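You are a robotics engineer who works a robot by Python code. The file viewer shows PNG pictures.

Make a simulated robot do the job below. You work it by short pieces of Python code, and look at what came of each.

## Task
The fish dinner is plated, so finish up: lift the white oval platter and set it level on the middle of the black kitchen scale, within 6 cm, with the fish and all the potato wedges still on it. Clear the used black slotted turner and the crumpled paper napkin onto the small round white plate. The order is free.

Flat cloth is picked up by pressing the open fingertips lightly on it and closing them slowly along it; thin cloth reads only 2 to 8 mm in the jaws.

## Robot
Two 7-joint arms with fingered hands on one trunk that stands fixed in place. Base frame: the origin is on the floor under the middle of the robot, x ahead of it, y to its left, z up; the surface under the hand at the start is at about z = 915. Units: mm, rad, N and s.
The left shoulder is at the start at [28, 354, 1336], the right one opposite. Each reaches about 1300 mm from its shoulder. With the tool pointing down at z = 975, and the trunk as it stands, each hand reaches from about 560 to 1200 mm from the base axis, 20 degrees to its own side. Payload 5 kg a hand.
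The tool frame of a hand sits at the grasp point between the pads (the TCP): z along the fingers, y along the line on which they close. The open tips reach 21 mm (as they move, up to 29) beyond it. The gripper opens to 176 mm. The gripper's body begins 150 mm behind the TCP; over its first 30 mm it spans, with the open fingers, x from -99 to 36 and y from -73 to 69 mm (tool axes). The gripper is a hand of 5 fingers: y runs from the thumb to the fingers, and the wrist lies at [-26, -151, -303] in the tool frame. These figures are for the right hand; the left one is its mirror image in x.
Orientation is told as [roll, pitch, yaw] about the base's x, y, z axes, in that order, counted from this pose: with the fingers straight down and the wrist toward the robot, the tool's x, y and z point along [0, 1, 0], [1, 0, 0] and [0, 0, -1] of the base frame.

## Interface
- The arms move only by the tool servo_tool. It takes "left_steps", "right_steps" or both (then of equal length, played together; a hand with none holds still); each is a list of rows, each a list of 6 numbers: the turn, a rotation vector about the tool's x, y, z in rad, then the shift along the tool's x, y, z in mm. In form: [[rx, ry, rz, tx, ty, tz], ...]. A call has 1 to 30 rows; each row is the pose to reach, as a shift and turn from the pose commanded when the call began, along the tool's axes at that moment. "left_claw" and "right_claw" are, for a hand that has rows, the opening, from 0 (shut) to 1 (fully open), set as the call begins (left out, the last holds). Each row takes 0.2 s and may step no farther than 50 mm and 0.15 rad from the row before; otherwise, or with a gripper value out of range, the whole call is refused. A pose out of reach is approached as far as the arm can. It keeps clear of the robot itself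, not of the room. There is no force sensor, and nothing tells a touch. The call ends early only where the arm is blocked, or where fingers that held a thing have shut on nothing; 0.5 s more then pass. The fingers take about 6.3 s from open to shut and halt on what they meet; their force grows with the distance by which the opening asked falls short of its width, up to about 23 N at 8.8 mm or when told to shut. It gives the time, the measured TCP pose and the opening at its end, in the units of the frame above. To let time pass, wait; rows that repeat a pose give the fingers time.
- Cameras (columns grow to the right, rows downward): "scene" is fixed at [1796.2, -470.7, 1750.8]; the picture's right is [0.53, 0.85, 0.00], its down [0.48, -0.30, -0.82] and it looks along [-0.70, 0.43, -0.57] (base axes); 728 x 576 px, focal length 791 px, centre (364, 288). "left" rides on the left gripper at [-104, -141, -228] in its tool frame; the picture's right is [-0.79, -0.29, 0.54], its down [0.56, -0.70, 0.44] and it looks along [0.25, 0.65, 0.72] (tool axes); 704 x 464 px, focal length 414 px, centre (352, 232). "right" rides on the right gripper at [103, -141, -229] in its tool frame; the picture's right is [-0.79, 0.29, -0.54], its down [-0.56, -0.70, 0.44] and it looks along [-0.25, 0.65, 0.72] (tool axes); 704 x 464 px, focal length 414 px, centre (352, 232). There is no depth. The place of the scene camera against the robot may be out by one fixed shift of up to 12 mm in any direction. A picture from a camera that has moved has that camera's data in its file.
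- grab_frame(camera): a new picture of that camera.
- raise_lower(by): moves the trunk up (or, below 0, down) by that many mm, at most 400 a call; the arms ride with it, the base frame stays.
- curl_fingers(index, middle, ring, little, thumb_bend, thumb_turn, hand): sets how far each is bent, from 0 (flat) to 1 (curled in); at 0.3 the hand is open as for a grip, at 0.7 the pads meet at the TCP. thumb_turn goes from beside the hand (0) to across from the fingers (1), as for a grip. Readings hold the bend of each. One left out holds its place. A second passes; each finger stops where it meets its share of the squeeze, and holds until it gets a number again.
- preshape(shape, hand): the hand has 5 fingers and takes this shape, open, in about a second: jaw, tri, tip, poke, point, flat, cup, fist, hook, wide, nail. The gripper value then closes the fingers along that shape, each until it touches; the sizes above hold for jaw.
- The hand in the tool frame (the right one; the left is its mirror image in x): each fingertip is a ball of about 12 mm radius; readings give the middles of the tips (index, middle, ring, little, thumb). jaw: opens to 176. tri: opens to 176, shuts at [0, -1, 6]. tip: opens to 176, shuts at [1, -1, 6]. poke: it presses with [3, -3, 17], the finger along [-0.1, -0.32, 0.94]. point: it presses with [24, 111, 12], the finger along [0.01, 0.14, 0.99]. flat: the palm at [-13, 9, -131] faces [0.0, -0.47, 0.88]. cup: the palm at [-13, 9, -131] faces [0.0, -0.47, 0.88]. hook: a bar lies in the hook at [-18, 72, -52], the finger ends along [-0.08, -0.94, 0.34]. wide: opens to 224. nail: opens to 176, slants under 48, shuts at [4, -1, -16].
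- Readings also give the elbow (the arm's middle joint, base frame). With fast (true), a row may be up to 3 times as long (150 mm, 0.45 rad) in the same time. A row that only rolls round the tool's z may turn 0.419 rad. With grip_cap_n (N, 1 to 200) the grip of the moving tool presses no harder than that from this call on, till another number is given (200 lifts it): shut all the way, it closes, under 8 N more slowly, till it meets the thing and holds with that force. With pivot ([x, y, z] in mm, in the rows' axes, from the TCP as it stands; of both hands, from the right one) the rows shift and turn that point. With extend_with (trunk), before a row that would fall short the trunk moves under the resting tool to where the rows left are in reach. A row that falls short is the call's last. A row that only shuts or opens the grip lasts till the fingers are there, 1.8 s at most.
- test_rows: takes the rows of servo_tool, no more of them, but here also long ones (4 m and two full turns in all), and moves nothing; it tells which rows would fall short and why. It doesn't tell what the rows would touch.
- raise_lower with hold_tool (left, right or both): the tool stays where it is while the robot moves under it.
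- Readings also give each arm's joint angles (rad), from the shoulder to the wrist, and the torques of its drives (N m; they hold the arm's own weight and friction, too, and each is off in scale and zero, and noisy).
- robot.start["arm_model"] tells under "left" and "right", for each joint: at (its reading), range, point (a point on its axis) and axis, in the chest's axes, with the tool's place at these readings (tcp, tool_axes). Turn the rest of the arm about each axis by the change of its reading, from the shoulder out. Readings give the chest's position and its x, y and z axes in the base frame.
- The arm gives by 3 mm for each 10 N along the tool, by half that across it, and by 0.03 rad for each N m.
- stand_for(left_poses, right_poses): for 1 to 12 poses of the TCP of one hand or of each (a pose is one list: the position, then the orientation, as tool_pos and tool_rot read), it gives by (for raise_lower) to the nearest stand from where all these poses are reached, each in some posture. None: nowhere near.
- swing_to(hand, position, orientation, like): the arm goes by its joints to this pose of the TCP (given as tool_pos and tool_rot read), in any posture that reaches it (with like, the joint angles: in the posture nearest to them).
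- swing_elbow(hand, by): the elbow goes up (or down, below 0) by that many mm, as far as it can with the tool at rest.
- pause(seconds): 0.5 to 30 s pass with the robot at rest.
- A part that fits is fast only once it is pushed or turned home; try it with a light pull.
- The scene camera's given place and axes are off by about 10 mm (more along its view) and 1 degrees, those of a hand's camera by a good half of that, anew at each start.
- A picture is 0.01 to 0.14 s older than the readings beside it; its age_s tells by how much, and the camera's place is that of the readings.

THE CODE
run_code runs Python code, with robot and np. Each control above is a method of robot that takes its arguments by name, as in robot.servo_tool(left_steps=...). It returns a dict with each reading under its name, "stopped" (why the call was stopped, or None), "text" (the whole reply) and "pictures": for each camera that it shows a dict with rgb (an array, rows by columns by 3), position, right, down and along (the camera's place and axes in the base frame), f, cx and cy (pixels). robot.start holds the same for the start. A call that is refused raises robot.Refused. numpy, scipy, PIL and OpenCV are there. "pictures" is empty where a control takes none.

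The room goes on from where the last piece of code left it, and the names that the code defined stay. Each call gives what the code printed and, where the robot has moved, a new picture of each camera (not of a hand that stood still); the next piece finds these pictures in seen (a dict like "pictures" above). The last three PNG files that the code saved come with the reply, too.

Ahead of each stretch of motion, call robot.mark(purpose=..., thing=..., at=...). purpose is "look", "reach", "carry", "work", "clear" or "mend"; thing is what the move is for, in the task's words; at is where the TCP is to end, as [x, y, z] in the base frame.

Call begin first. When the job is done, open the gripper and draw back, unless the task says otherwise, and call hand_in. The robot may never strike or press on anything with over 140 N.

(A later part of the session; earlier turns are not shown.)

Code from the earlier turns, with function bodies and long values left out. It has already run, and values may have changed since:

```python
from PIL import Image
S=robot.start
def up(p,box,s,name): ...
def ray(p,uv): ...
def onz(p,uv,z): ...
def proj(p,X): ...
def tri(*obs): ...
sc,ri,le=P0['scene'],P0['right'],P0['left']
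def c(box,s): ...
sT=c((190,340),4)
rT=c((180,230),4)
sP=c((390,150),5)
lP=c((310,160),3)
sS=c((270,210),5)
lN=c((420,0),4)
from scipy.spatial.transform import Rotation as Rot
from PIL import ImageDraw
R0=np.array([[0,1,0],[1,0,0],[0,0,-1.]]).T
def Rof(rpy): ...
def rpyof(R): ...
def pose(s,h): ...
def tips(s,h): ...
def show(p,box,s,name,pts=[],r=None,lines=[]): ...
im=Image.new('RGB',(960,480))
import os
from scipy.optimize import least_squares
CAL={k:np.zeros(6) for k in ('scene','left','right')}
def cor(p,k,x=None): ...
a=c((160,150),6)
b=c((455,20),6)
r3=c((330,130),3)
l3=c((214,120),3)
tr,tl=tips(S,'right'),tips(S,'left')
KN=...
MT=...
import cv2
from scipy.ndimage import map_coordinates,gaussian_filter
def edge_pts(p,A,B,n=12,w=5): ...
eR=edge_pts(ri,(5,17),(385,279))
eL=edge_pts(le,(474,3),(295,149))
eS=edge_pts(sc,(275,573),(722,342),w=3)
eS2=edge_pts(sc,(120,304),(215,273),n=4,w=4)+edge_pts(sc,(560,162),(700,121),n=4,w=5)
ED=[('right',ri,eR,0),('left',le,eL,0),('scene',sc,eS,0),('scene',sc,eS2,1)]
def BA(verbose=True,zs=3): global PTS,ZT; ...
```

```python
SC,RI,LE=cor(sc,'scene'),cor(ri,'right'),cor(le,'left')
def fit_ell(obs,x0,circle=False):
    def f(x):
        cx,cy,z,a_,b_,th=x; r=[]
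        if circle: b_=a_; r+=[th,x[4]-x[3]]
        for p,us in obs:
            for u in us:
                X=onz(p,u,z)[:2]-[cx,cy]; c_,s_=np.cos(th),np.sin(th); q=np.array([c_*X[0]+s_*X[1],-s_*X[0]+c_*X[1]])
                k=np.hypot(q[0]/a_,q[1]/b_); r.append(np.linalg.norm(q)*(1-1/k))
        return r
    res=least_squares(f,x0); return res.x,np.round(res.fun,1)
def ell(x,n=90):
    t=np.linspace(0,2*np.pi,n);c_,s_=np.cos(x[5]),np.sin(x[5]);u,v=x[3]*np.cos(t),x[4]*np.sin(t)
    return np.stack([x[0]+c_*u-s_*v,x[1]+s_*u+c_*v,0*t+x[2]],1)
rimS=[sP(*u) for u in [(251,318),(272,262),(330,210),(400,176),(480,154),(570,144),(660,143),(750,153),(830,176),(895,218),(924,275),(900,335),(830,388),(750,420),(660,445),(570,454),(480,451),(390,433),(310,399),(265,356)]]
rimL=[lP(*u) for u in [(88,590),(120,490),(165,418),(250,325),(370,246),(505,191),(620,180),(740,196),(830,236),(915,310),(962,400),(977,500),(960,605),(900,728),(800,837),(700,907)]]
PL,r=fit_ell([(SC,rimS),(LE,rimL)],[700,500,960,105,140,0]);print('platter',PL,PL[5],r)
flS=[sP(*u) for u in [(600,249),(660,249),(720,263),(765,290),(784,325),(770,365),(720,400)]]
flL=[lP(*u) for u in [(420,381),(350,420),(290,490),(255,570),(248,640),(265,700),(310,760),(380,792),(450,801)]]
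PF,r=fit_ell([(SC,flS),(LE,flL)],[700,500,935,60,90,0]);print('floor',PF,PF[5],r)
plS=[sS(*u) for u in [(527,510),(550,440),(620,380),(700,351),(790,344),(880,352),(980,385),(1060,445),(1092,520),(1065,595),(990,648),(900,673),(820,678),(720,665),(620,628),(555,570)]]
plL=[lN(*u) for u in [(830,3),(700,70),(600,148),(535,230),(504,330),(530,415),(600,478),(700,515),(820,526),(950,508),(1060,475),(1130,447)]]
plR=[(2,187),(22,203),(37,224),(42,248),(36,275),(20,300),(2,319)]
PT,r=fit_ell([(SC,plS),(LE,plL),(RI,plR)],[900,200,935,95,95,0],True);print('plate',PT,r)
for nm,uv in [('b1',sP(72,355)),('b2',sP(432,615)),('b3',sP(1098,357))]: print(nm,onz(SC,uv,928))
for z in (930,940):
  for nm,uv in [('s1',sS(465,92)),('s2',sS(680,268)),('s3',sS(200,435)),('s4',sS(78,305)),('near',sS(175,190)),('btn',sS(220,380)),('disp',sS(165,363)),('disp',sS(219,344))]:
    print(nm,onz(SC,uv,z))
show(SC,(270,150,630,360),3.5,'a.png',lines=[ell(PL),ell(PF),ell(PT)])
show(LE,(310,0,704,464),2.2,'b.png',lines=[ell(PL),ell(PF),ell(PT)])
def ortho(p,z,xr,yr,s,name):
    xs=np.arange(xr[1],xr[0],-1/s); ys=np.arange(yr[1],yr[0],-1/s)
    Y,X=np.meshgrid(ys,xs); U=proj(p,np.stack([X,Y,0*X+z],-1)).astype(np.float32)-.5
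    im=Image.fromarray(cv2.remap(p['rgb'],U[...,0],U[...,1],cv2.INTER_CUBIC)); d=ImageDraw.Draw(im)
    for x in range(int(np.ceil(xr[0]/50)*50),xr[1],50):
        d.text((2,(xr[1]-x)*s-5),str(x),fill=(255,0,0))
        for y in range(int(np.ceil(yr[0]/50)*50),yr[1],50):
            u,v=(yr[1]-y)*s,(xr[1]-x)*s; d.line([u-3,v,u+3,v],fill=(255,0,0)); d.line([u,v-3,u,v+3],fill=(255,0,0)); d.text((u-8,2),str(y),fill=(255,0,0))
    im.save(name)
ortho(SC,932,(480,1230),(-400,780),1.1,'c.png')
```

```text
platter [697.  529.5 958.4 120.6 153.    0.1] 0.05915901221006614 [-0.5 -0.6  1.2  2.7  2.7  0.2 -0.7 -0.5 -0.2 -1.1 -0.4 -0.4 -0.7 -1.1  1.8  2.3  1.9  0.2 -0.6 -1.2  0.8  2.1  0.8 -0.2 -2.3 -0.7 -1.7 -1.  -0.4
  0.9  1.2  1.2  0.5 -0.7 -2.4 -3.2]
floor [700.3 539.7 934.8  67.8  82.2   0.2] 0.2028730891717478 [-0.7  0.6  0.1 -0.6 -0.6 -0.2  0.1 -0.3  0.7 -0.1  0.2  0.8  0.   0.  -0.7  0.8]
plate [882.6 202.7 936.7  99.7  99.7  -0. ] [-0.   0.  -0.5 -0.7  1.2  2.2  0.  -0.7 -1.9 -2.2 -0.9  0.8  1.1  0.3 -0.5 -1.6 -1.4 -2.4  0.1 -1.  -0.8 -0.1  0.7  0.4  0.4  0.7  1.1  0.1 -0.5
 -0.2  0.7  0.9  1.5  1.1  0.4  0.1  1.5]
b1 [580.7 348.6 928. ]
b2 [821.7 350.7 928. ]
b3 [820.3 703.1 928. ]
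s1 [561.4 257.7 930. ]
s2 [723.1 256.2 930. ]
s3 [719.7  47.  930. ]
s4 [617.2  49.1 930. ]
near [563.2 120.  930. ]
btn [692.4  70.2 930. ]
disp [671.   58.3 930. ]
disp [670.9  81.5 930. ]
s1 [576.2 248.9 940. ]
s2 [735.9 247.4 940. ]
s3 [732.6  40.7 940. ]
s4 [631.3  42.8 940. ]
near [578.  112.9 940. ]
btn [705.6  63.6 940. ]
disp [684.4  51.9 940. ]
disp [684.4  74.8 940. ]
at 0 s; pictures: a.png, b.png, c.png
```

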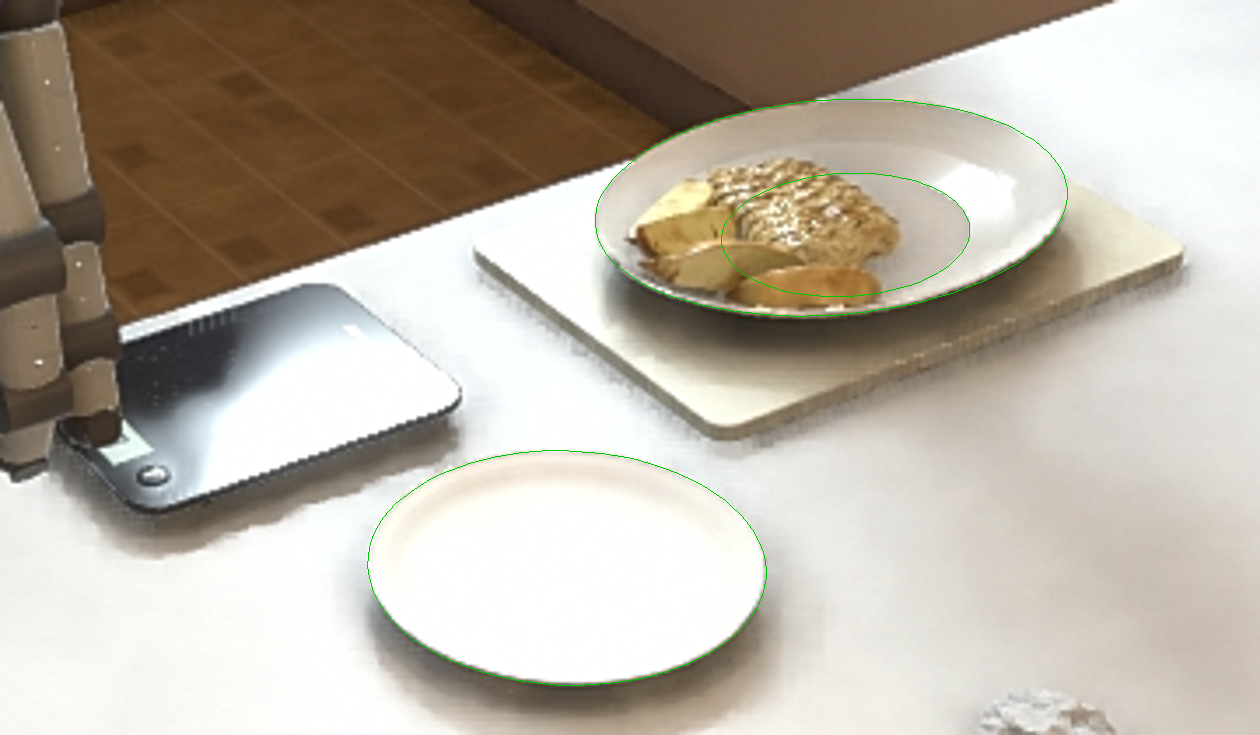

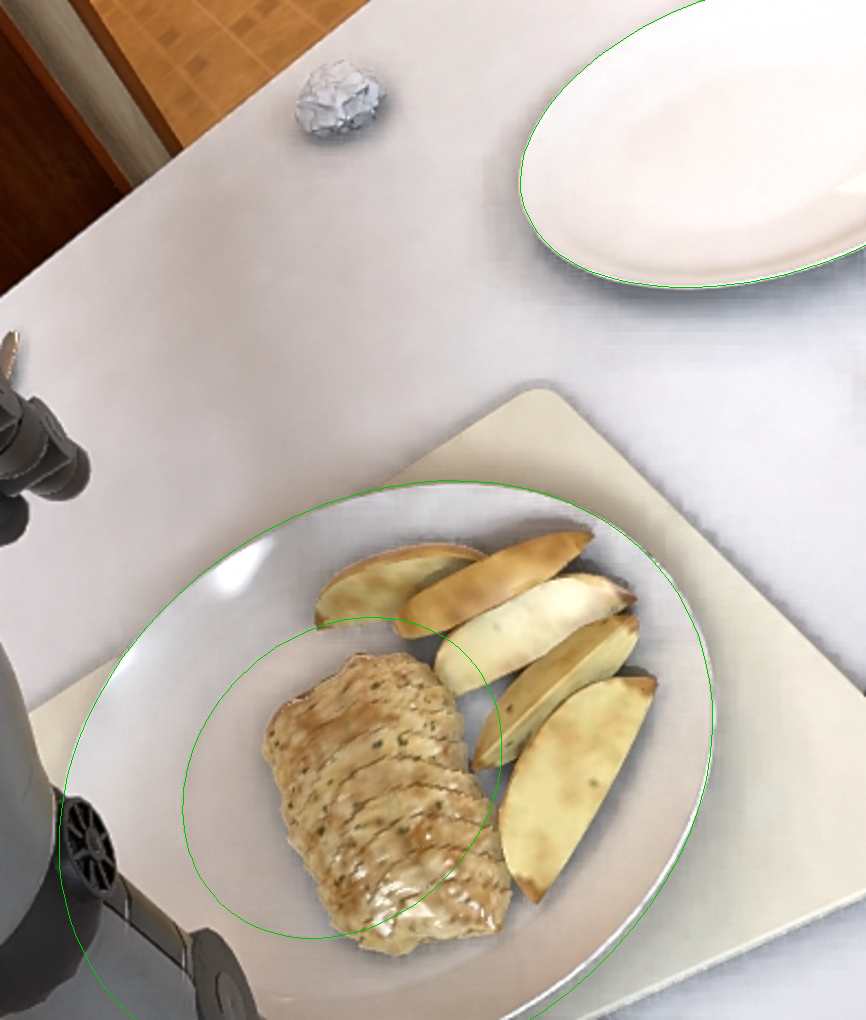

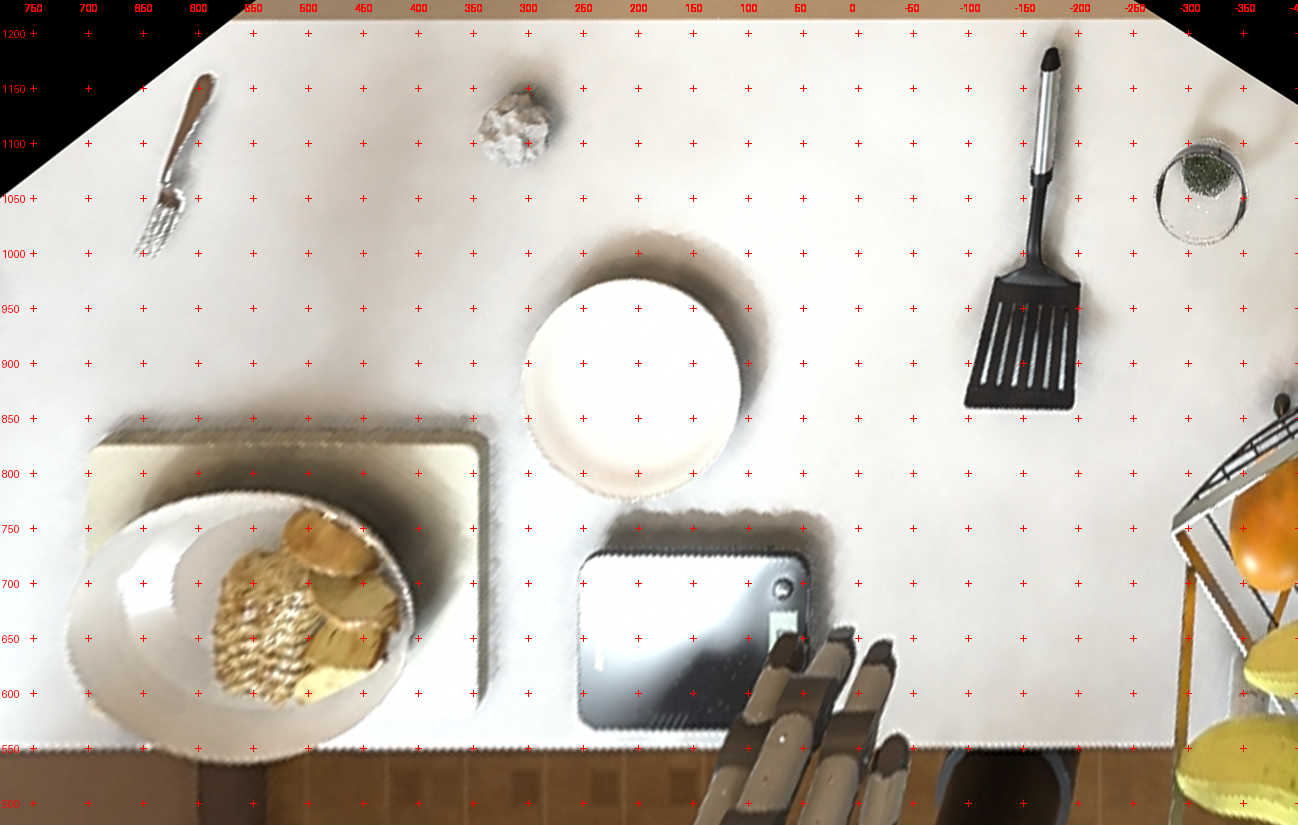

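```python
ortho(LE,953,(540,860),(330,720),3,'a.png')
ortho(RI,932,(850,1210),(-280,-60),3,'b.png')
up(sc,(0,170,200,540),2.5,'c.png')
AM=S['arm_model']
def fk(h,q,chest=None):
    m=AM[h]; T=np.eye(3); t=np.zeros(3); pts=[]
    for i in range(7):
        p=np.array(m['point'][i]); ax=np.array(m['axis'][i]); ax/=np.linalg.norm(ax)
        pts.append(T@p+t)
        Ri=Rot.from_rotvec(ax*(q[i]-m['at'][i])).as_matrix()
        t=t+T@(p-Ri@p); T=T@Ri
    P=T@np.array(m['tcp'])+t; R=T@np.array(m['tool_axes']).T
    cp,cR=chest if chest else (np.array(S['chest position']),np.array(S['chest axes']).T)
    return cp+cR@P,cR@R,np.array([cp+cR@p for p in pts])
for h in ('left','right'):
    for tr_ in (0,1):
        cR=np.array(S['chest axes']); cR=cR.T if tr_ else cR
        P,R,pts=fk(h,S[h+'_joint angles'],(np.array(S['chest position']),cR)); print(h,tr_,P,rpyof(R).round(3).tolist(),pts[3],pts[5],np.linalg.norm(pts[3]-pts[1]),np.linalg.norm(pts[5]-pts[3]))
print('basket foot',onz(SC,(97,437),921),onz(SC,(7,522),921))
for z in (1000,1020,1040): print(z,onz(SC,(139,371),z),onz(RI,(535,441),z))
for z in (1150,1200,1250,1300): print(z,onz(SC,(45,185),z))
def Rz(a): return Rot.from_euler('z',a,degrees=True).as_matrix()
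def Ry(a): return Rot.from_euler('y',a,degrees=True).as_matrix()
def Rx(a): return Rot.from_euler('x',a,degrees=True).as_matrix()
for yaw in (86.5,76):
  for tilt in (0,10,15,20,25,30):
    R=Rz(yaw)@R0@Ry(-tilt)
    r=robot.stand_for(right_poses=[[1040,-163,938]+list(rpyof(R))]); print(yaw,tilt,R[:,2].round(2).tolist(),r['text'][:200])
```

```text
left 0 [ 671.4  551.9 1202.1] [0.004, -0.103, -0.001] [ 240.1  768.1 1149.4] [ 490.4  577.1 1487.9] 500.575923328193 462.2590647749729
left 1 [ 656.6  551.5 1143.5] [0.004, -0.011, -0.001] [ 222.5  767.9 1130.5] [ 502.7  576.8 1444.6] 500.5757767906502 462.2591075059191
right 0 [ 897.3 -121.8 1306.2] [-0.001, -0.107, -0.001] [ 516.1 -462.6 1317.6] [ 715.  -147.5 1591. ] 500.576646323675 462.18351600928577
right 1 [ 890.7 -122.3 1226.6] [-0.001, -0.015, -0.002] [ 512.  -462.9 1273. ] [ 735.4 -147.9 1526.9] 500.57671868866043 462.18346047839333
basket foot [ 852.6 -384.7  921. ] [ 944.1 -530.9  921. ]
1000 [ 838.4 -300.9 1000. ] [1038.9 -587.  1000. ]
1020 [ 863.5 -305.5 1020. ] [1026.7 -561.6 1020. ]
1040 [ 888.5 -310.  1040. ] [1014.5 -536.1 1040. ]
1150 [ 458.  -312.3 1150. ]
1200 [ 567.2 -325.5 1200. ]
1250 [ 676.4 -338.7 1250. ]
1300 [ 785.6 -351.9 1300. ]
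86.5 0 [0.0, 0.0, -1.0] by: None
86.5 10 [0.17, -0.01, -0.98] by: None
86.5 15 [0.26, -0.02, -0.97] by: None
86.5 20 [0.34, -0.02, -0.94] by: -200.0
86.5 25 [0.42, -0.03, -0.91] by: -200.0
86.5 30 [0.5, -0.03, -0.87] by: -200.0
76 0 [0.0, 0.0, -1.0] by: None
76 10 [0.17, -0.04, -0.98] by: None
76 15 [0.25, -0.06, -0.97] by: -200.0
76 20 [0.33, -0.08, -0.94] by: -200.0
76 25 [0.41, -0.1, -0.91] by: -200.0
76 30 [0.49, -0.12, -0.87] by: -200.0
at 0 s; pictures: scene, a.png, b.png, c.png
```

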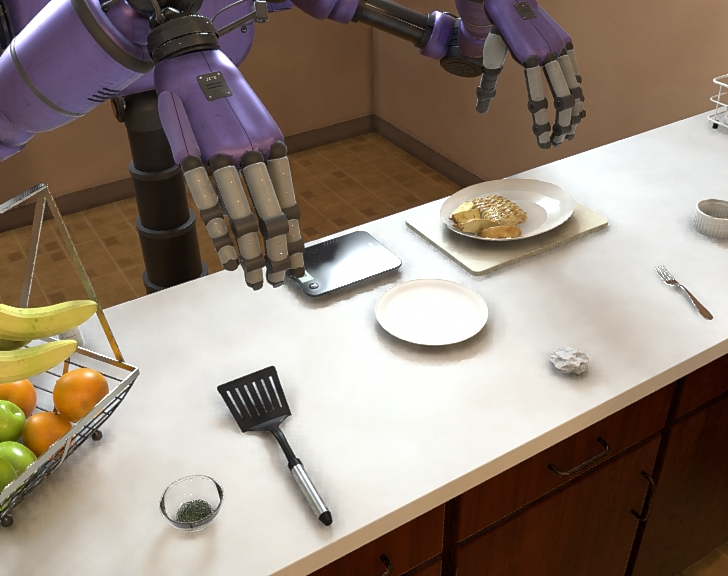

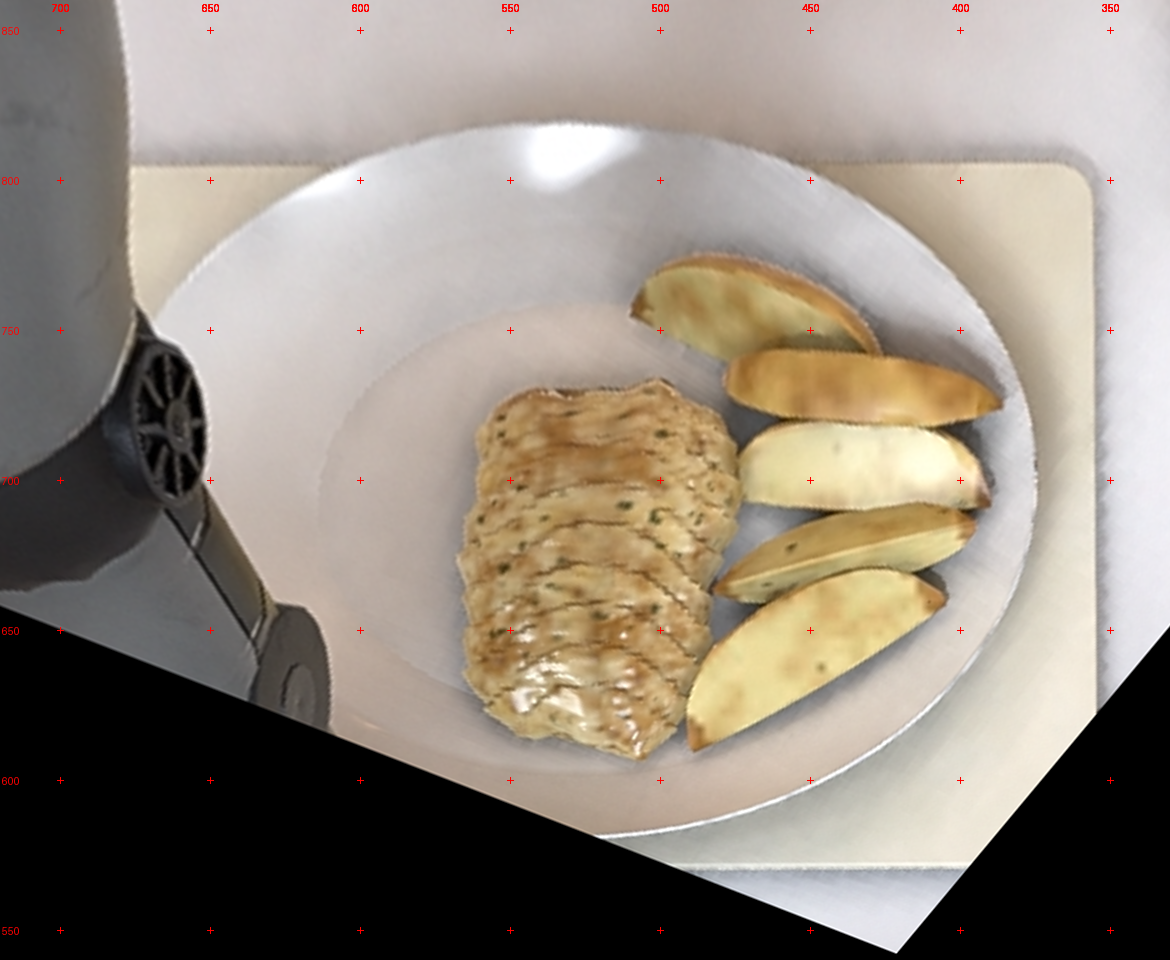

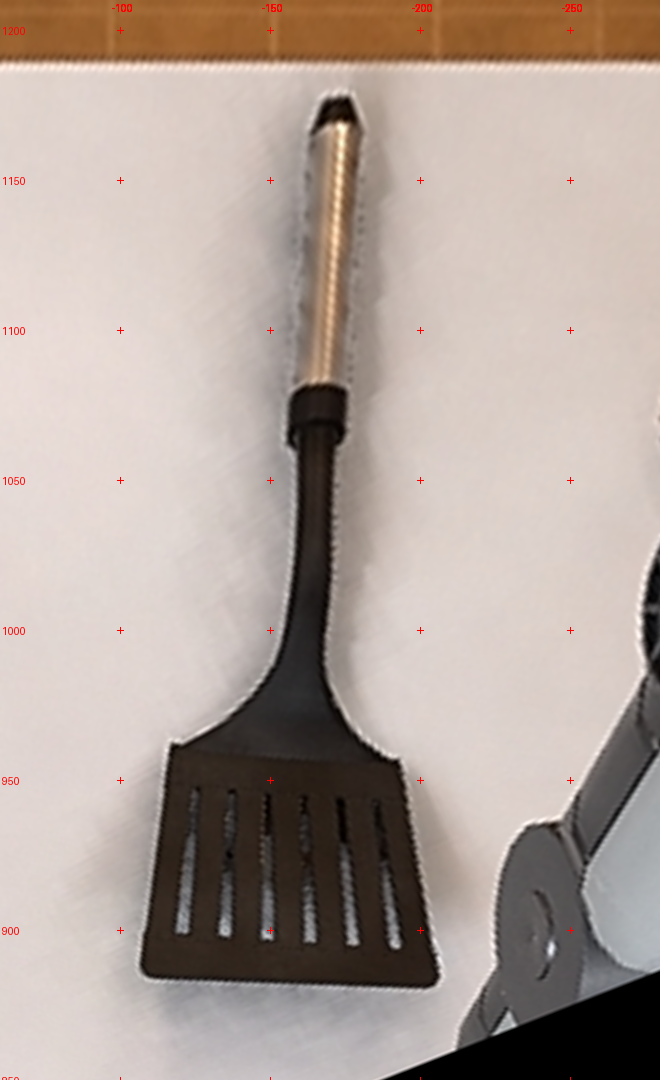

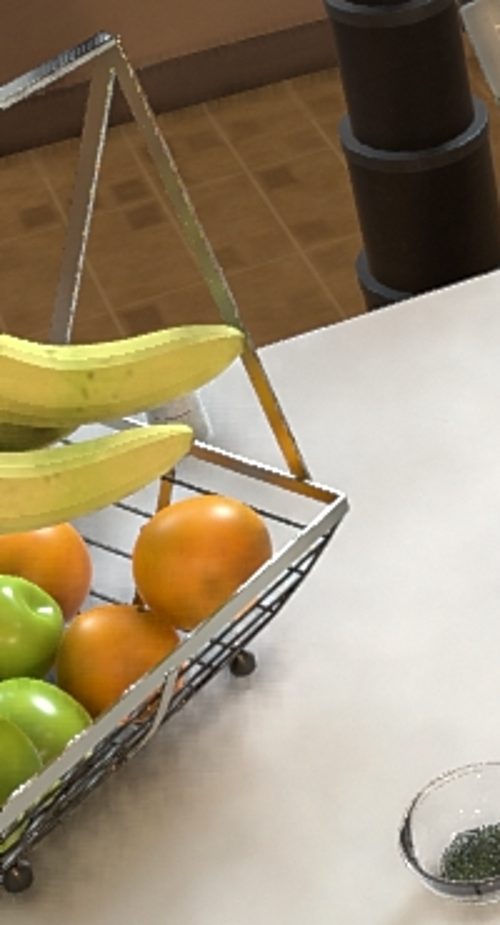

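```python
from scipy.spatial.transform import Slerp, RotationSpline
from scipy.interpolate import PchipInterpolator, CubicSpline
CMD={h:(pose(S,h)[0],R0.copy()) for h in ('left','right')}
def rows_of(h,poses):
    p0,Rc=CMD[h]
    return [list(map(float,np.r_[Rot.from_matrix(Rc.T@R).as_rotvec(),Rc.T@(np.array(p,float)-p0)])) for p,R in poses]
def test(**kw):
    r=robot.test_rows(**{h+'_steps':rows_of(h,ps) for h,ps in kw.items()}); return r['text']
for yaw in (-93.5,-85):
  for tilt in (15,20,25,30):
    R=Rz(yaw)@R0@Ry(tilt); p=np.array([1035,-163,940.])
    print(yaw,tilt,R[:,2].round(2).tolist(),p+R@[-26,-151,-303],test(right=[(p+[0,0,80],R),(p,R)]))
print('nap',test(left=[([1110,313,1010],R0),([1110,313,938],R0),([1000,270,1020],Rz(20)@R0),([848,223,945],Rz(45)@R0),([800,650,1050],Rz(40)@R0@Rx(30)),([786,632,950],Rz(40)@R0@Rx(30)),([743,249,960],Rz(40)@R0@Rx(30))]))
print((Rz(40)@R0@Rx(30)).round(2).tolist())
print('plat',test(right=[([900,230,1050],Rz(-20)@R0@Ry(20)),([600,400,1050],Rz(40)@R0@Rx(-40)),([610,425,950],Rz(40)@R0@Rx(-40)),([567,42,960],Rz(40)@R0@Rx(-40))]))
```

```text
-93.5 15 [0.26, -0.02, -0.97] [ 940.9   -6.  1225.9] right hand would fall short: row 1, 2 (row 1: the arm is stretched; short by 10.0 mm and 0.07 rad; the last pose is in reach with the trunk moved by -150.0 mm; with extend_with the robot looks for a place from which the rows are in reach)
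right fingertips at the last pose, as now bent (base frame): [[1040.0, -264.0, 939.0], [1012.0, -263.0, 930.0], [982.0, -262.0, 929.0], [948.0, -257.0, 953.0], [1042.0, -63.0, 938.0]]
-93.5 20 [0.34, -0.02, -0.94] [ 916.4   -4.5 1215.8] every row is in reach
right fingertips at the last pose, as now bent (base frame): [[1041.0, -264.0, 940.0], [1013.0, -263.0, 929.0], [983.0, -262.0, 925.0], [947.0, -257.0, 946.0], [1042.0, -63.0, 938.0]]
-93.5 25 [0.42, -0.03, -0.91] [ 892.9   -3.  1203.6] every row is in reach
right fingertips at the last pose, as now bent (base frame): [[1041.0, -264.0, 941.0], [1014.0, -263.0, 927.0], [985.0, -262.0, 921.0], [947.0, -257.0, 939.0], [1042.0, -63.0, 938.0]]
-93.5 30 [0.5, -0.03, -0.87] [ 870.5   -1.7 1189.4] every row is in reach
right fingertips at the last pose, as now bent (base frame): [[1041.0, -264.0, 942.0], [1015.0, -263.0, 926.0], [987.0, -262.0, 918.0], [948.0, -257.0, 932.0], [1043.0, -63.0, 938.0]]
-85 15 [0.26, 0.02, -0.97] [ 918.7  -21.6 1225.9] every row is in reach
right fingertips at the last pose, as now bent (base frame): [[1055.0, -262.0, 939.0], [1027.0, -265.0, 930.0], [997.0, -268.0, 929.0], [962.0, -268.0, 953.0], [1027.0, -63.0, 938.0]]
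-85 20 [0.34, 0.03, -0.94] [ 894.3  -23.7 1215.8] every row is in reach
right fingertips at the last pose, as now bent (base frame): [[1055.0, -262.0, 940.0], [1028.0, -265.0, 929.0], [998.0, -268.0, 925.0], [962.0, -268.0, 946.0], [1027.0, -63.0, 938.0]]
-85 25 [0.42, 0.04, -0.91] [ 870.8  -25.8 1203.6] every row is in reach
right fingertips at the last pose, as now bent (base frame): [[1056.0, -262.0, 941.0], [1029.0, -265.0, 927.0], [1000.0, -268.0, 921.0], [962.0, -268.0, 939.0], [1027.0, -63.0, 938.0]]
-85 30 [0.5, 0.04, -0.87] [ 848.5  -27.7 1189.4] every row is in reach
right fingertips at the last pose, as now bent (base frame): [[1056.0, -262.0, 942.0], [1030.0, -264.0, 926.0], [1002.0, -268.0, 918.0], [962.0, -268.0, 932.0], [1028.0, -63.0, 938.0]]
nap every row is in reach
left fingertips at the last pose, as now bent (base frame): [[812.0, 295.0, 904.0], [793.0, 318.0, 903.0], [777.0, 343.0, 909.0], [770.0, 372.0, 938.0], [673.0, 192.0, 1006.0]]
[[-0.64, 0.66, -0.38], [0.77, 0.56, -0.32], [0.0, -0.5, -0.87]]
plat every row is in reach
right fingertips at the last pose, as now bent (base frame): [[621.0, 102.0, 1020.0], [641.0, 79.0, 1020.0], [657.0, 55.0, 1026.0], [656.0, 19.0, 1048.0], [509.0, -6.0, 893.0]]
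at 0 s; pictures: scene
```

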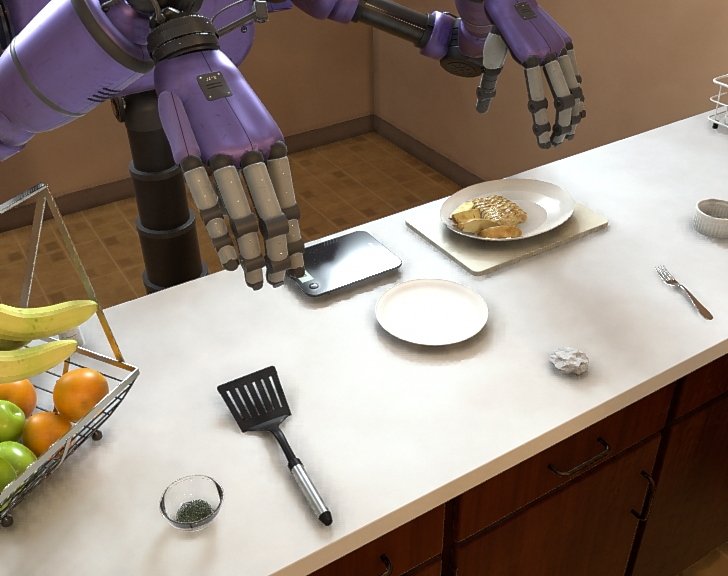

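```python
def path(h,wps,n=None,v=38,w=0.11,ease=0.3):
    P=[CMD[h][0]]+[np.array(p,float) for p,R in wps]; Rs=[CMD[h][1]]+[R for p,R in wps]
    d=[max(np.linalg.norm(P[i+1]-P[i])/v,Rot.from_matrix(Rs[i].T@Rs[i+1]).magnitude()/w,1e-3) for i in range(len(wps))]
    t=np.r_[0,np.cumsum(d)]
    fp=PchipInterpolator(t,np.array(P)); fr=Slerp(t,Rot.from_matrix(np.array(Rs)))
    tt=np.linspace(0,t[-1],400); pp=fp(tt); rr=fr(tt)
    ds=np.maximum(np.linalg.norm(np.diff(pp,axis=0),axis=1)/v,(rr[:-1].inv()*rr[1:]).magnitude()/w)+1e-9; s=np.r_[0,np.cumsum(ds)]
    if n is None: n=int(min(30,max(2,np.ceil(s[-1]/(1-ease)))))
    u=(np.arange(n)+.5)/n; vel=np.minimum(1,np.minimum(u,1-u)/ease); k=np.cumsum(vel)/vel.sum()
    ti=np.clip(np.interp(k*s[-1],s,tt),0,t[-1])
    return [(fp(x),fr(x).as_matrix()) for x in ti]
def rep(r,hs=('left','right')):
    print('t',r['time_s'],'stopped',r['stopped'])
    for h in hs:
        p,R=pose(r,h); print(h,p,'err',p-CMD[h][0],np.degrees(Rot.from_matrix(R@CMD[h][1].T).as_rotvec()),'gap',r[h+'_finger_gap'],r[h+'_bend']); print(' tips',r[h+'_fingertips']); print(' base',tips(r,h).round(1).tolist()); print(' q',r[h+'_joint angles'],'tq',r[h+'_joint torques'],'elbow',r[h+'_elbow'])
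LOG=[]
def go(left=None,right=None,**kw):
    global LAST
    a_={}
    for h,ps in (('left',left),('right',right)):
        if ps: a_[h+'_steps']=rows_of(h,ps)
    r=robot.servo_tool(**a_,**kw)
    for h,ps in (('left',left),('right',right)):
        if ps: CMD[h]=(np.array(ps[-1][0],float),ps[-1][1])
    LAST=r; LOG.append(r); rep(r,[h for h,ps in (('left',left),('right',right)) if ps]); return r
robot.mark(purpose='reach',thing='crumpled paper napkin',at=[1110,313,939])
r=robot.preshape(shape='tri',hand='left'); print(r['text'])
ps=path('left',[([960,390,1075],R0),([1105,315,1000],R0)])
r=go(left=ps,left_claw=0.54); print(r['text'])
```

```text
time_s: 0.9
left_tool_pos: [673.5, 549.5, 1134.7]
left_tool_rot: [0.005, 0.005, 0.0]
left_finger_gap: 174.0
left_shape: tri
left_bend: [0.31, 0.3, 0.92, 0.93, 0.31, 0.97]
left_fingertips: [[-15.1, 99.2, 5.4], [14.9, 100.3, 7.2], [43.4, -14.5, -88.3], [63.5, -16.0, -99.7], [0.2, -102.0, 3.5]]
left_joint angles: [0.663, 0.979, -0.08, 2.121, 1.0, -1.787, 0.501]
left_joint torques: [46.24, 30.77, 24.62, 10.06, -2.36, 4.99, 0.28]
left_elbow: [224.5, 767.1, 1131.8]
right_tool_pos: [908.0, -122.9, 1211.4]
right_tool_rot: [0.0, 0.003, -0.002]
right_finger_gap: 175.6
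right_shape: jaw
right_bend: [0.3, 0.3, 0.3, 0.3, 0.3, 0.97]
right_fingertips: [[11.7, 100.0, 6.3], [-18.6, 100.7, 7.0], [-47.9, 101.1, -0.1], [-74.2, 98.2, -32.2], [0.1, -101.4, 3.9]]
right_joint angles: [1.422, 0.278, -0.881, 1.473, 0.717, -1.772, 0.812]
right_joint torques: [65.2, -5.53, 18.79, 5.05, -3.3, 3.66, 0.14]
right_elbow: [513.8, -467.1, 1270.3]
trunk travel left (down, up): [-494.0, 307.0]
chest position: [27.1, 1.2, 1336.6]
chest axes: [[0.999, -0.0003, -0.0458], [0.0003, 1.0, 0.0], [0.0458, 0.0, 0.999]]
t 6.0 stopped None
left [1104.8  314.5  998.9] err [-0.2 -0.5 -1.1] [ 0.3  0.2 -0.1] gap 95.5 [0.48, 0.48, 0.95, 0.96, 0.48, 1.0]
 tips [[-14.9, 60.4, 7.0], [15.9, 60.0, 7.0], [42.8, -11.5, -96.2], [64.6, -14.3, -108.2], [-0.6, -62.3, 4.5]]
 base [[1165.2, 299.6, 991.6], [1164.8, 330.4, 991.8], [1093.6, 356.8, 1095.3], [1090.9, 378.6, 1107.5], [1042.5, 314.0, 994.6]]
 q [1.264, 0.237, -0.654, 0.841, 0.536, -1.253, 0.3] tq [88.26, 2.63, 15.42, 27.55, -1.39, 5.12, 0.18] elbow [499.1, 450.5, 1201.6]
time_s: 6.0
left_tool_pos: [1104.8, 314.5, 998.9]
left_tool_rot: [0.005, 0.003, -0.001]
left_finger_gap: 95.5
left_shape: tri
left_bend: [0.48, 0.48, 0.95, 0.96, 0.48, 1.0]
left_fingertips: [[-14.9, 60.4, 7.0], [15.9, 60.0, 7.0], [42.8, -11.5, -96.2], [64.6, -14.3, -108.2], [-0.6, -62.3, 4.5]]
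left_joint angles: [1.264, 0.237, -0.654, 0.841, 0.536, -1.253, 0.3]
left_joint torques: [88.26, 2.63, 15.42, 27.55, -1.39, 5.12, 0.18]
left_elbow: [499.1, 450.5, 1201.6]
right_tool_pos: [908.3, -123.2, 1211.2]
right_tool_rot: [0.0, 0.003, -0.002]
right_finger_gap: 175.6
right_shape: jaw
right_bend: [0.3, 0.3, 0.3, 0.3, 0.3, 0.97]
right_fingertips: [[11.7, 100.0, 6.3], [-18.6, 100.7, 7.0], [-47.9, 101.1, -0.1], [-74.2, 98.2, -32.2], [0.1, -101.4, 3.9]]
right_joint angles: [1.424, 0.278, -0.88, 1.473, 0.717, -1.772, 0.812]
right_joint torques: [65.28, -6.87, 19.27, 5.65, -3.12, 3.57, 0.0]
right_elbow: [511.4, -465.3, 1271.2]
left joints allow a turn about the tool's z of: [0.524, -0.698]
trunk travel left (down, up): [-494.0, 307.0]
chest position: [28.0, 1.1, 1335.5]
chest axes: [[0.9989, -0.0003, -0.0463], [0.0003, 1.0, -0.0001], [0.0463, 0.0001, 0.9989]]
at 6 s; pictures: scene, left
```

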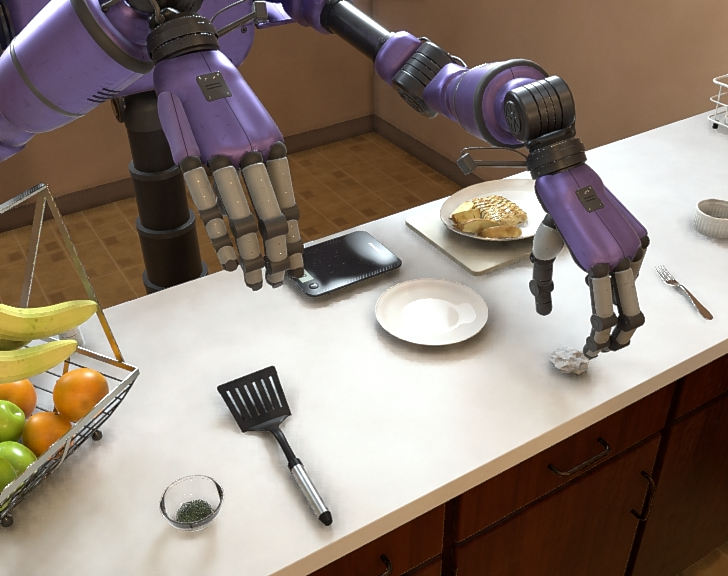

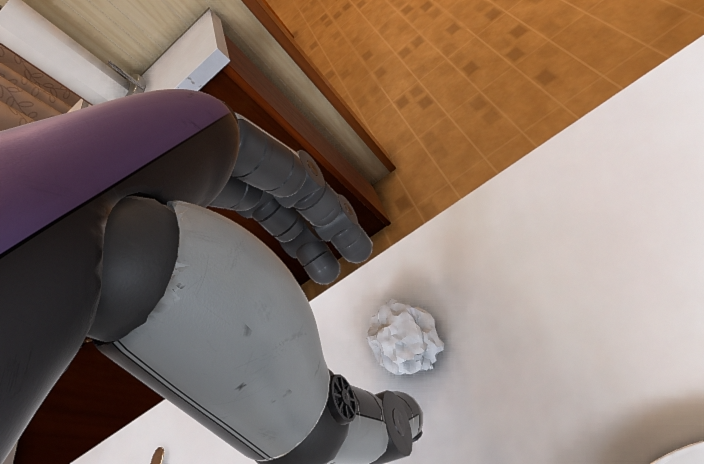

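```python
P1=dict(seen); S1=LAST
sc1,le1=P1['scene'],P1['left']
show(cor(sc1,'scene'),(510,210,670,390),6,'a.png',tips(S1,'left'),12)
show(cor(le1,'left'),(270,200,490,464),4,'b.png',list(tips(S1,'left'))+[PTS['nap']],12)
up(sc1,(270,210,510,360),5,'c.png')
print(proj(cor(le1,'left'),PTS['fork']))
eL1=edge_pts(le1,(698,41),(318,296)); print(np.array([onz(cor(le1,'left'),u,ZT) for u in eL1]))
print(tri((SC,(569,360)),(LE,lN(178,178)),(cor(le1,'left'),(405,338))))
```

```text
[161.6 447.5]
[[1202.3    6.9  916.6]
 [1202.2   33.8  916.6]
 [1202.1   61.8  916.6]
 [1201.9   91.1  916.6]
 [1201.8  121.7  916.6]
 [1201.8  153.8  916.6]
 [1201.8  187.4  916.6]
 [1201.6  222.6  916.6]
 [1201.6  259.6  916.6]
 [1201.6  298.5  916.6]
 [1201.5  339.5  916.6]
 [1201.3  382.7  916.6]]
(array([1109.5,  313.2,  930.8]), [0.4, 1.4, 1.3])
at 6 s; pictures: a.png, b.png, c.png
```

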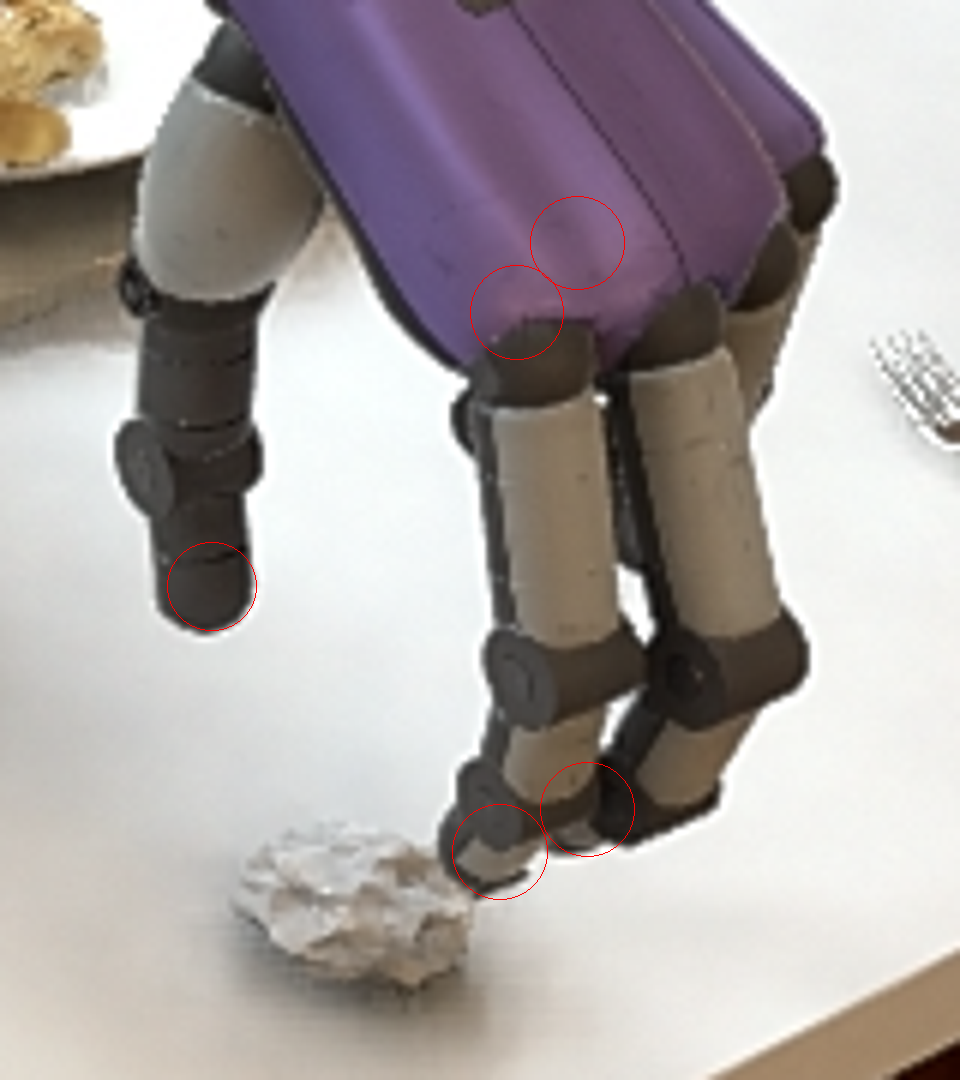

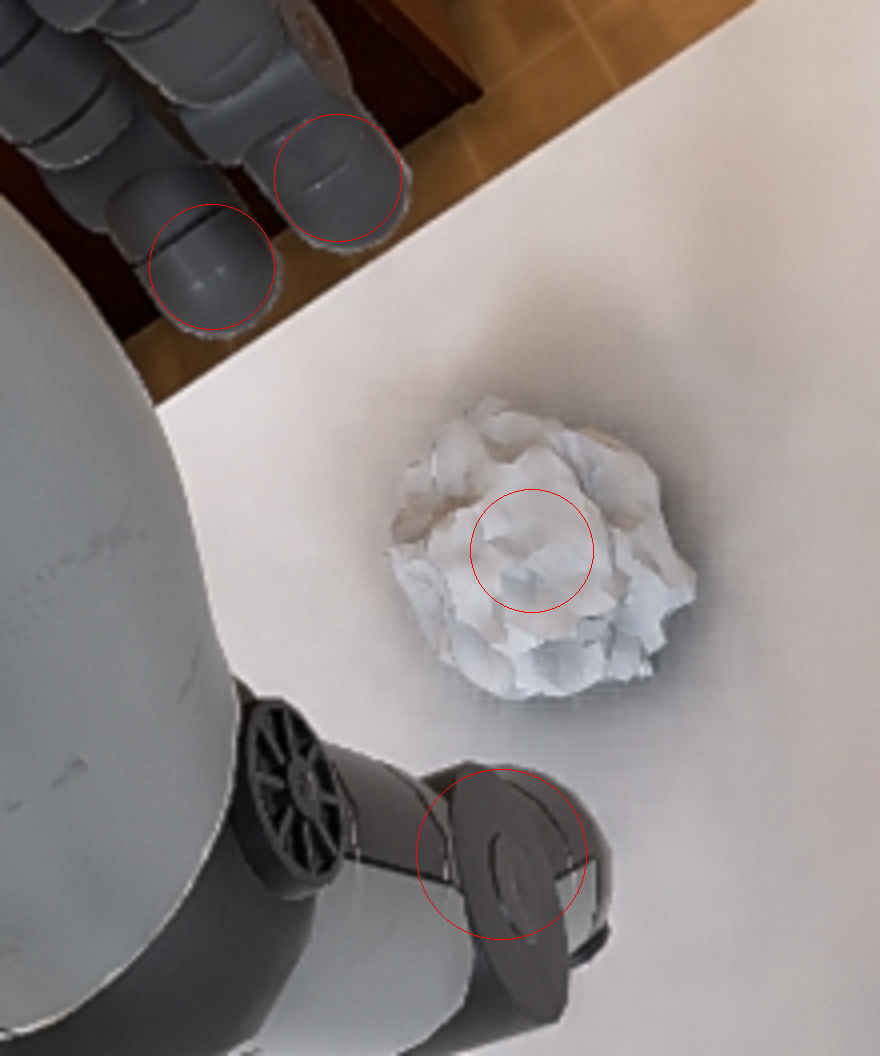

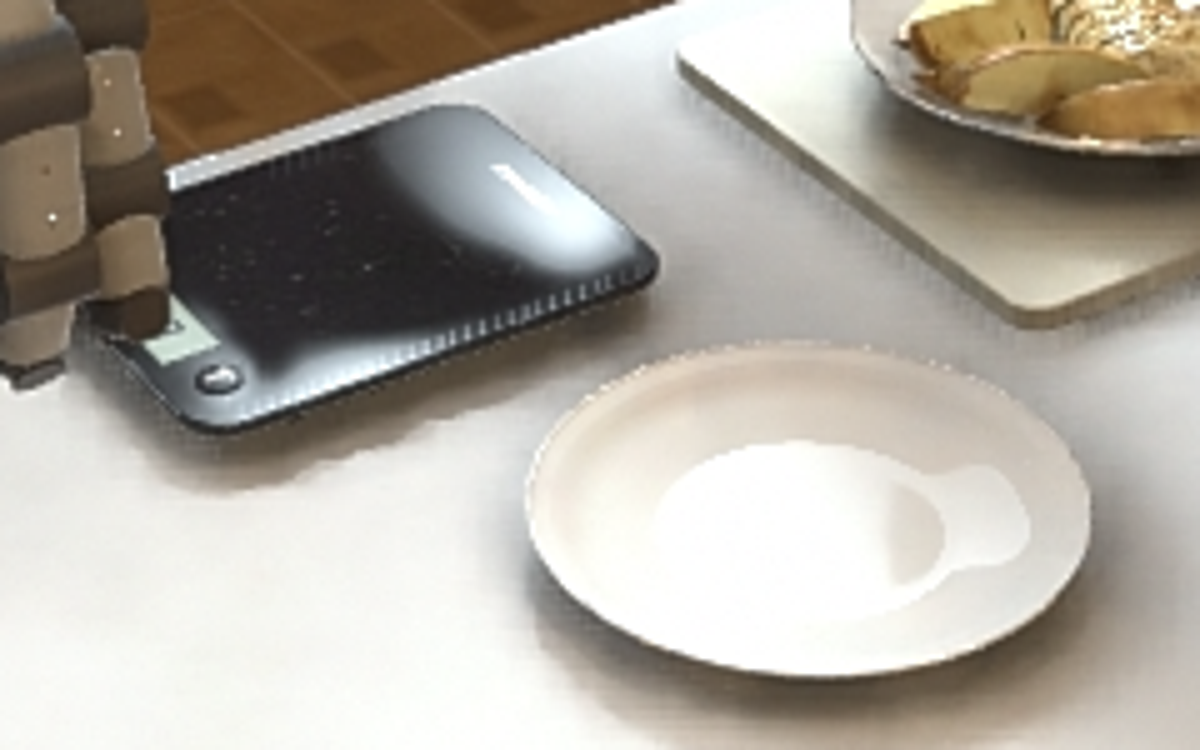

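```python
a1=c((510,210),6); b1=c((270,200),4); t1=tips(S1,'left')
KN+=[('scene',sc1,a1(205,587),t1[4],1.),('scene',sc1,a1(489,848),t1[0],1.5),('left',le1,b1(344,185),t1[0],1.5),('left',le1,b1(214,271),t1[1],1.5),('left',le1,b1(522,852),t1[4],2.5)]
ED.append(('left',le1,eL1,0)); MT['nap'].append(('left',le1,(405,338),3)); MT['fork'].append(('left',le1,(161.5,447),1.))
BA()
print(fit_ell([(SC,[sS(*u) for u in [(655,520),(690,472),(740,449),(800,441),(870,456),(925,492),(945,535),(935,580),(900,607),(850,621)]])],[883,203,922,52,52,0],True))
for z in (919,922,925): print(onz(SC,sS(800,533),z),onz(SC,sS(945,535),z),onz(SC,sS(800,441),z))
g=PTS['nap'].copy(); g[2]=940
assert abs(g[0]-1110)<4 and abs(g[1]-313)<4 and ZT<918.5
r=go(left=path('left',[(g,R0)],n=5),left_claw=0.48)
r=go(left=[CMD['left']],left_claw=0,grip_cap_n=8)
```

```text
scene [ -4.9 -11.   -3.9] [0.11, -0.97, 0.85]
left [-3.6  1.5 10.3] [-0.02, 0.2, -0.11]
right [ 0.8 -2.9 -8.3] [0.07, 0.12, -0.37]
table [ 915.9 1203.2  528.1] -0.0008108949419732554 [1.2 1.2 3.9] cost 16.76792605750138 172
tend [1182.  -174.1  924.3] [3.2 2.7 3.7] [[0.9, -0.1], [0.7, 1.0]]
collar [1072.1 -165.8  932.4] [2.4 2.  2.8] [[0.5, -0.0], [0.3, 0.4]]
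bb+ [ 966.7 -119.9  919.4] [1.9 1.4 2.3] [[-0.0, 0.0], [-0.0, -0.0]]
bb- [ 961.3 -197.3  919.5] [2.  1.3 2.2] [[0.1, 0.0], [0.0, 0.1]]
bt+ [ 881.6 -104.4  949.1] [2.5 1.6 2.9] [[-0.7, 0.0], [-0.3, -0.3]]
bt- [ 878.2 -200.   948.9] [2.6 1.5 2.7] [[0.1, 0.0], [0.1, 0.1]]
s+ [ 897.1 -118.7  944.1] [2.3 1.3 2.5] [[-0.0, 0.0], [-0.0, -0.0]]
s- [ 892.2 -188.6  943.6] [2.4 1.3 2.4] [[0.2, 0.0], [0.1, 0.1]]
board [818.8 355.2 928. ] [1.7 1.5 2. ] [[0.5, -0.1], [0.3, 0.0]]
nap [1110.8  313.4  930.2] [2.  1.8 2.4] [[-0.1, 0.5], [0.7, -0.2], [-5.7, -1.8], [-1.0, -0.2]]
w1 [661.1 405.7 954.3] [1.5 1.4 2.5] [[-0.7, 0.0], [-0.2, 0.0]]
w2 [691.4 392.  956.2] [1.5 1.4 2.3] [[-1.2, 0.0], [-0.3, 0.0]]
fork [1151.9  611.3  917.1] [1.6 2.5 1.7] [[-0.2, 0.4], [-0.6, -0.3], [0.1, 0.1]]
[[0.2, 0.1], [-1.4, -1.5], [-0.7, -1.5], [0.5, 1.4], [0.6, 0.2], [0.5, 0.2], [-0.4, -0.2], [-1.3, -1.0], [-0.8, -0.3], [-0.3, 0.1], [0.9, -0.3], [0.1, 0.6], [1.1, -0.4], [0.9, 1.1], [0.5, -0.2], [1.0, 0.4], [-0.5, -1.4], [0.3, -0.6], [-3.5, 1.7]]
(array([1788.8, -473.1, 1759.2,    0. ,    0. ,    0. ]), array([ 0.,  0., -0., -0.,  0.,  0.,  0., -0., -0.,  0.,  0.,  0.]))
[876.9 203.7 919. ] [906.  245.9 919. ] [830.7 236.7 919. ]
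[880.1 201.3 922. ] [909.2 243.3 922. ] [834.1 234.1 922. ]
[883.4 198.9 925. ] [912.3 240.8 925. ] [837.5 231.6 925. ]
t 7.5 stopped None
left [1108.6  313.3  938.3] err [-2.2 -0.1 -1.7] [ 0.2  0.3 -0.1] gap 84.1 [0.51, 0.51, 0.95, 0.96, 0.51, 1.0]
 tips [[-14.9, 53.8, 7.2], [15.0, 54.3, 6.8], [42.7, -11.6, -96.2], [62.8, -14.0, -107.6], [0.1, -55.6, 4.9]]
 base [[1162.3, 298.4, 930.8], [1162.9, 328.3, 931.3], [1097.5, 355.6, 1034.7], [1095.2, 375.7, 1046.2], [1053.0, 313.5, 933.7]]
 q [1.222, 0.216, -0.654, 0.78, 0.517, -1.168, 0.29] tq [88.67, 1.6, 14.0, 27.58, -1.43, 5.43, 0.1] elbow [495.9, 440.2, 1179.8]
t 11.6 stopped None
left [1108.5  313.4  938.7] err [-2.3  0.  -1.3] [ 0.2  0.3 -0.1] gap 13.0 [0.7, 0.7, 0.99, 1.0, 0.62, 1.0]
 tips [[-16.3, 9.8, 7.0], [15.4, 11.8, 7.7], [43.4, -11.2, -106.5], [62.9, -12.2, -117.3], [0.1, -29.5, 5.2]]
 base [[1118.2, 297.1, 931.6], [1120.3, 328.8, 931.0], [1097.9, 356.4, 1045.4], [1097.0, 375.8, 1056.3], [1079.0, 313.6, 933.6]]
 q [1.222, 0.216, -0.654, 0.78, 0.517, -1.168, 0.29] tq [87.9, 2.29, 15.14, 26.72, -1.23, 5.16, 0.09] elbow [495.9, 440.2, 1179.8]
at 12 s; pictures: scene, left
```

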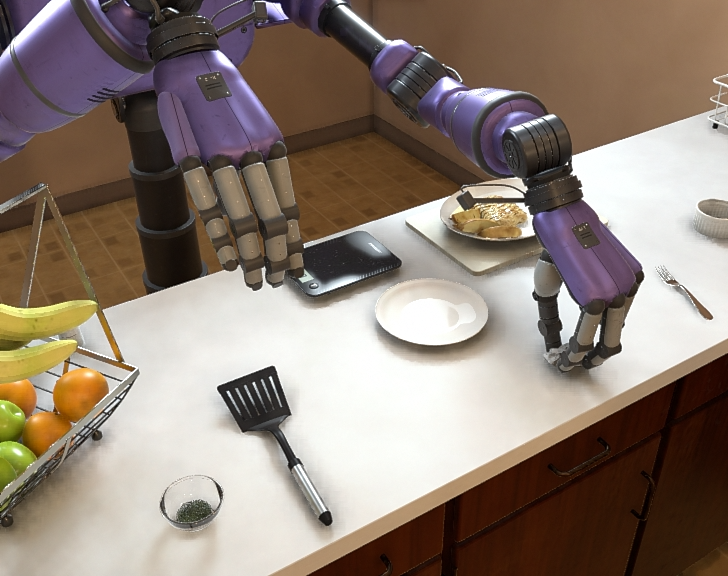

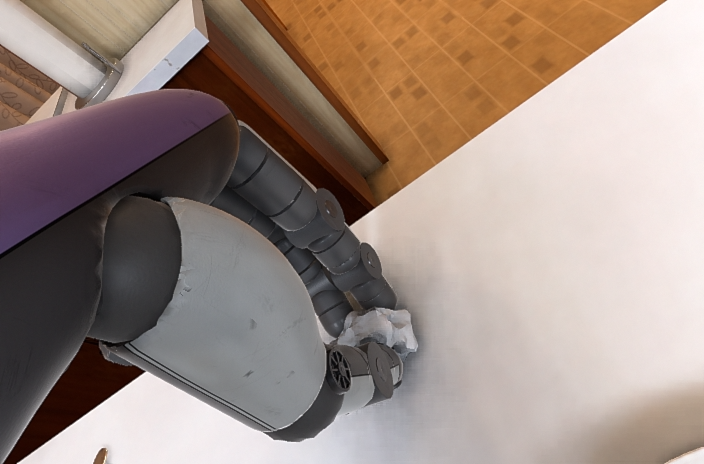

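```python
P2=dict(seen); S2=LAST
sc2,le2=cor(P2['scene'],'scene'),cor(P2['left'],'left')
show(sc2,(515,260,645,390),7,'a.png',tips(S2,'left'),12)
show(le2,(220,130,450,420),3.5,'b.png',tips(S2,'left'),12)
print(LAST['text'][:600])
```

```text
time_s: 11.6
left_tool_pos: [1108.5, 313.4, 938.7]
left_tool_rot: [0.004, 0.005, -0.001]
left_finger_gap: 13.0
left_shape: tri
left_bend: [0.7, 0.7, 0.99, 1.0, 0.62, 1.0]
left_fingertips: [[-16.3, 9.8, 7.0], [15.4, 11.8, 7.7], [43.4, -11.2, -106.5], [62.9, -12.2, -117.3], [0.1, -29.5, 5.2]]
left_joint angles: [1.222, 0.216, -0.654, 0.78, 0.517, -1.168, 0.29]
left_joint torques: [87.9, 2.29, 15.14, 26.72, -1.23, 5.16, 0.09]
left_elbow: [495.9, 440.2, 1179.8]
right_tool_pos: [908.3, -123.2, 1211.3]
right_tool_rot: [0.0, 0.003, -0.002]
right_finger_gap: 175.6
right_shape: jaw
right_bend: [0.3, 0.
at 12 s; pictures: a.png, b.png
```

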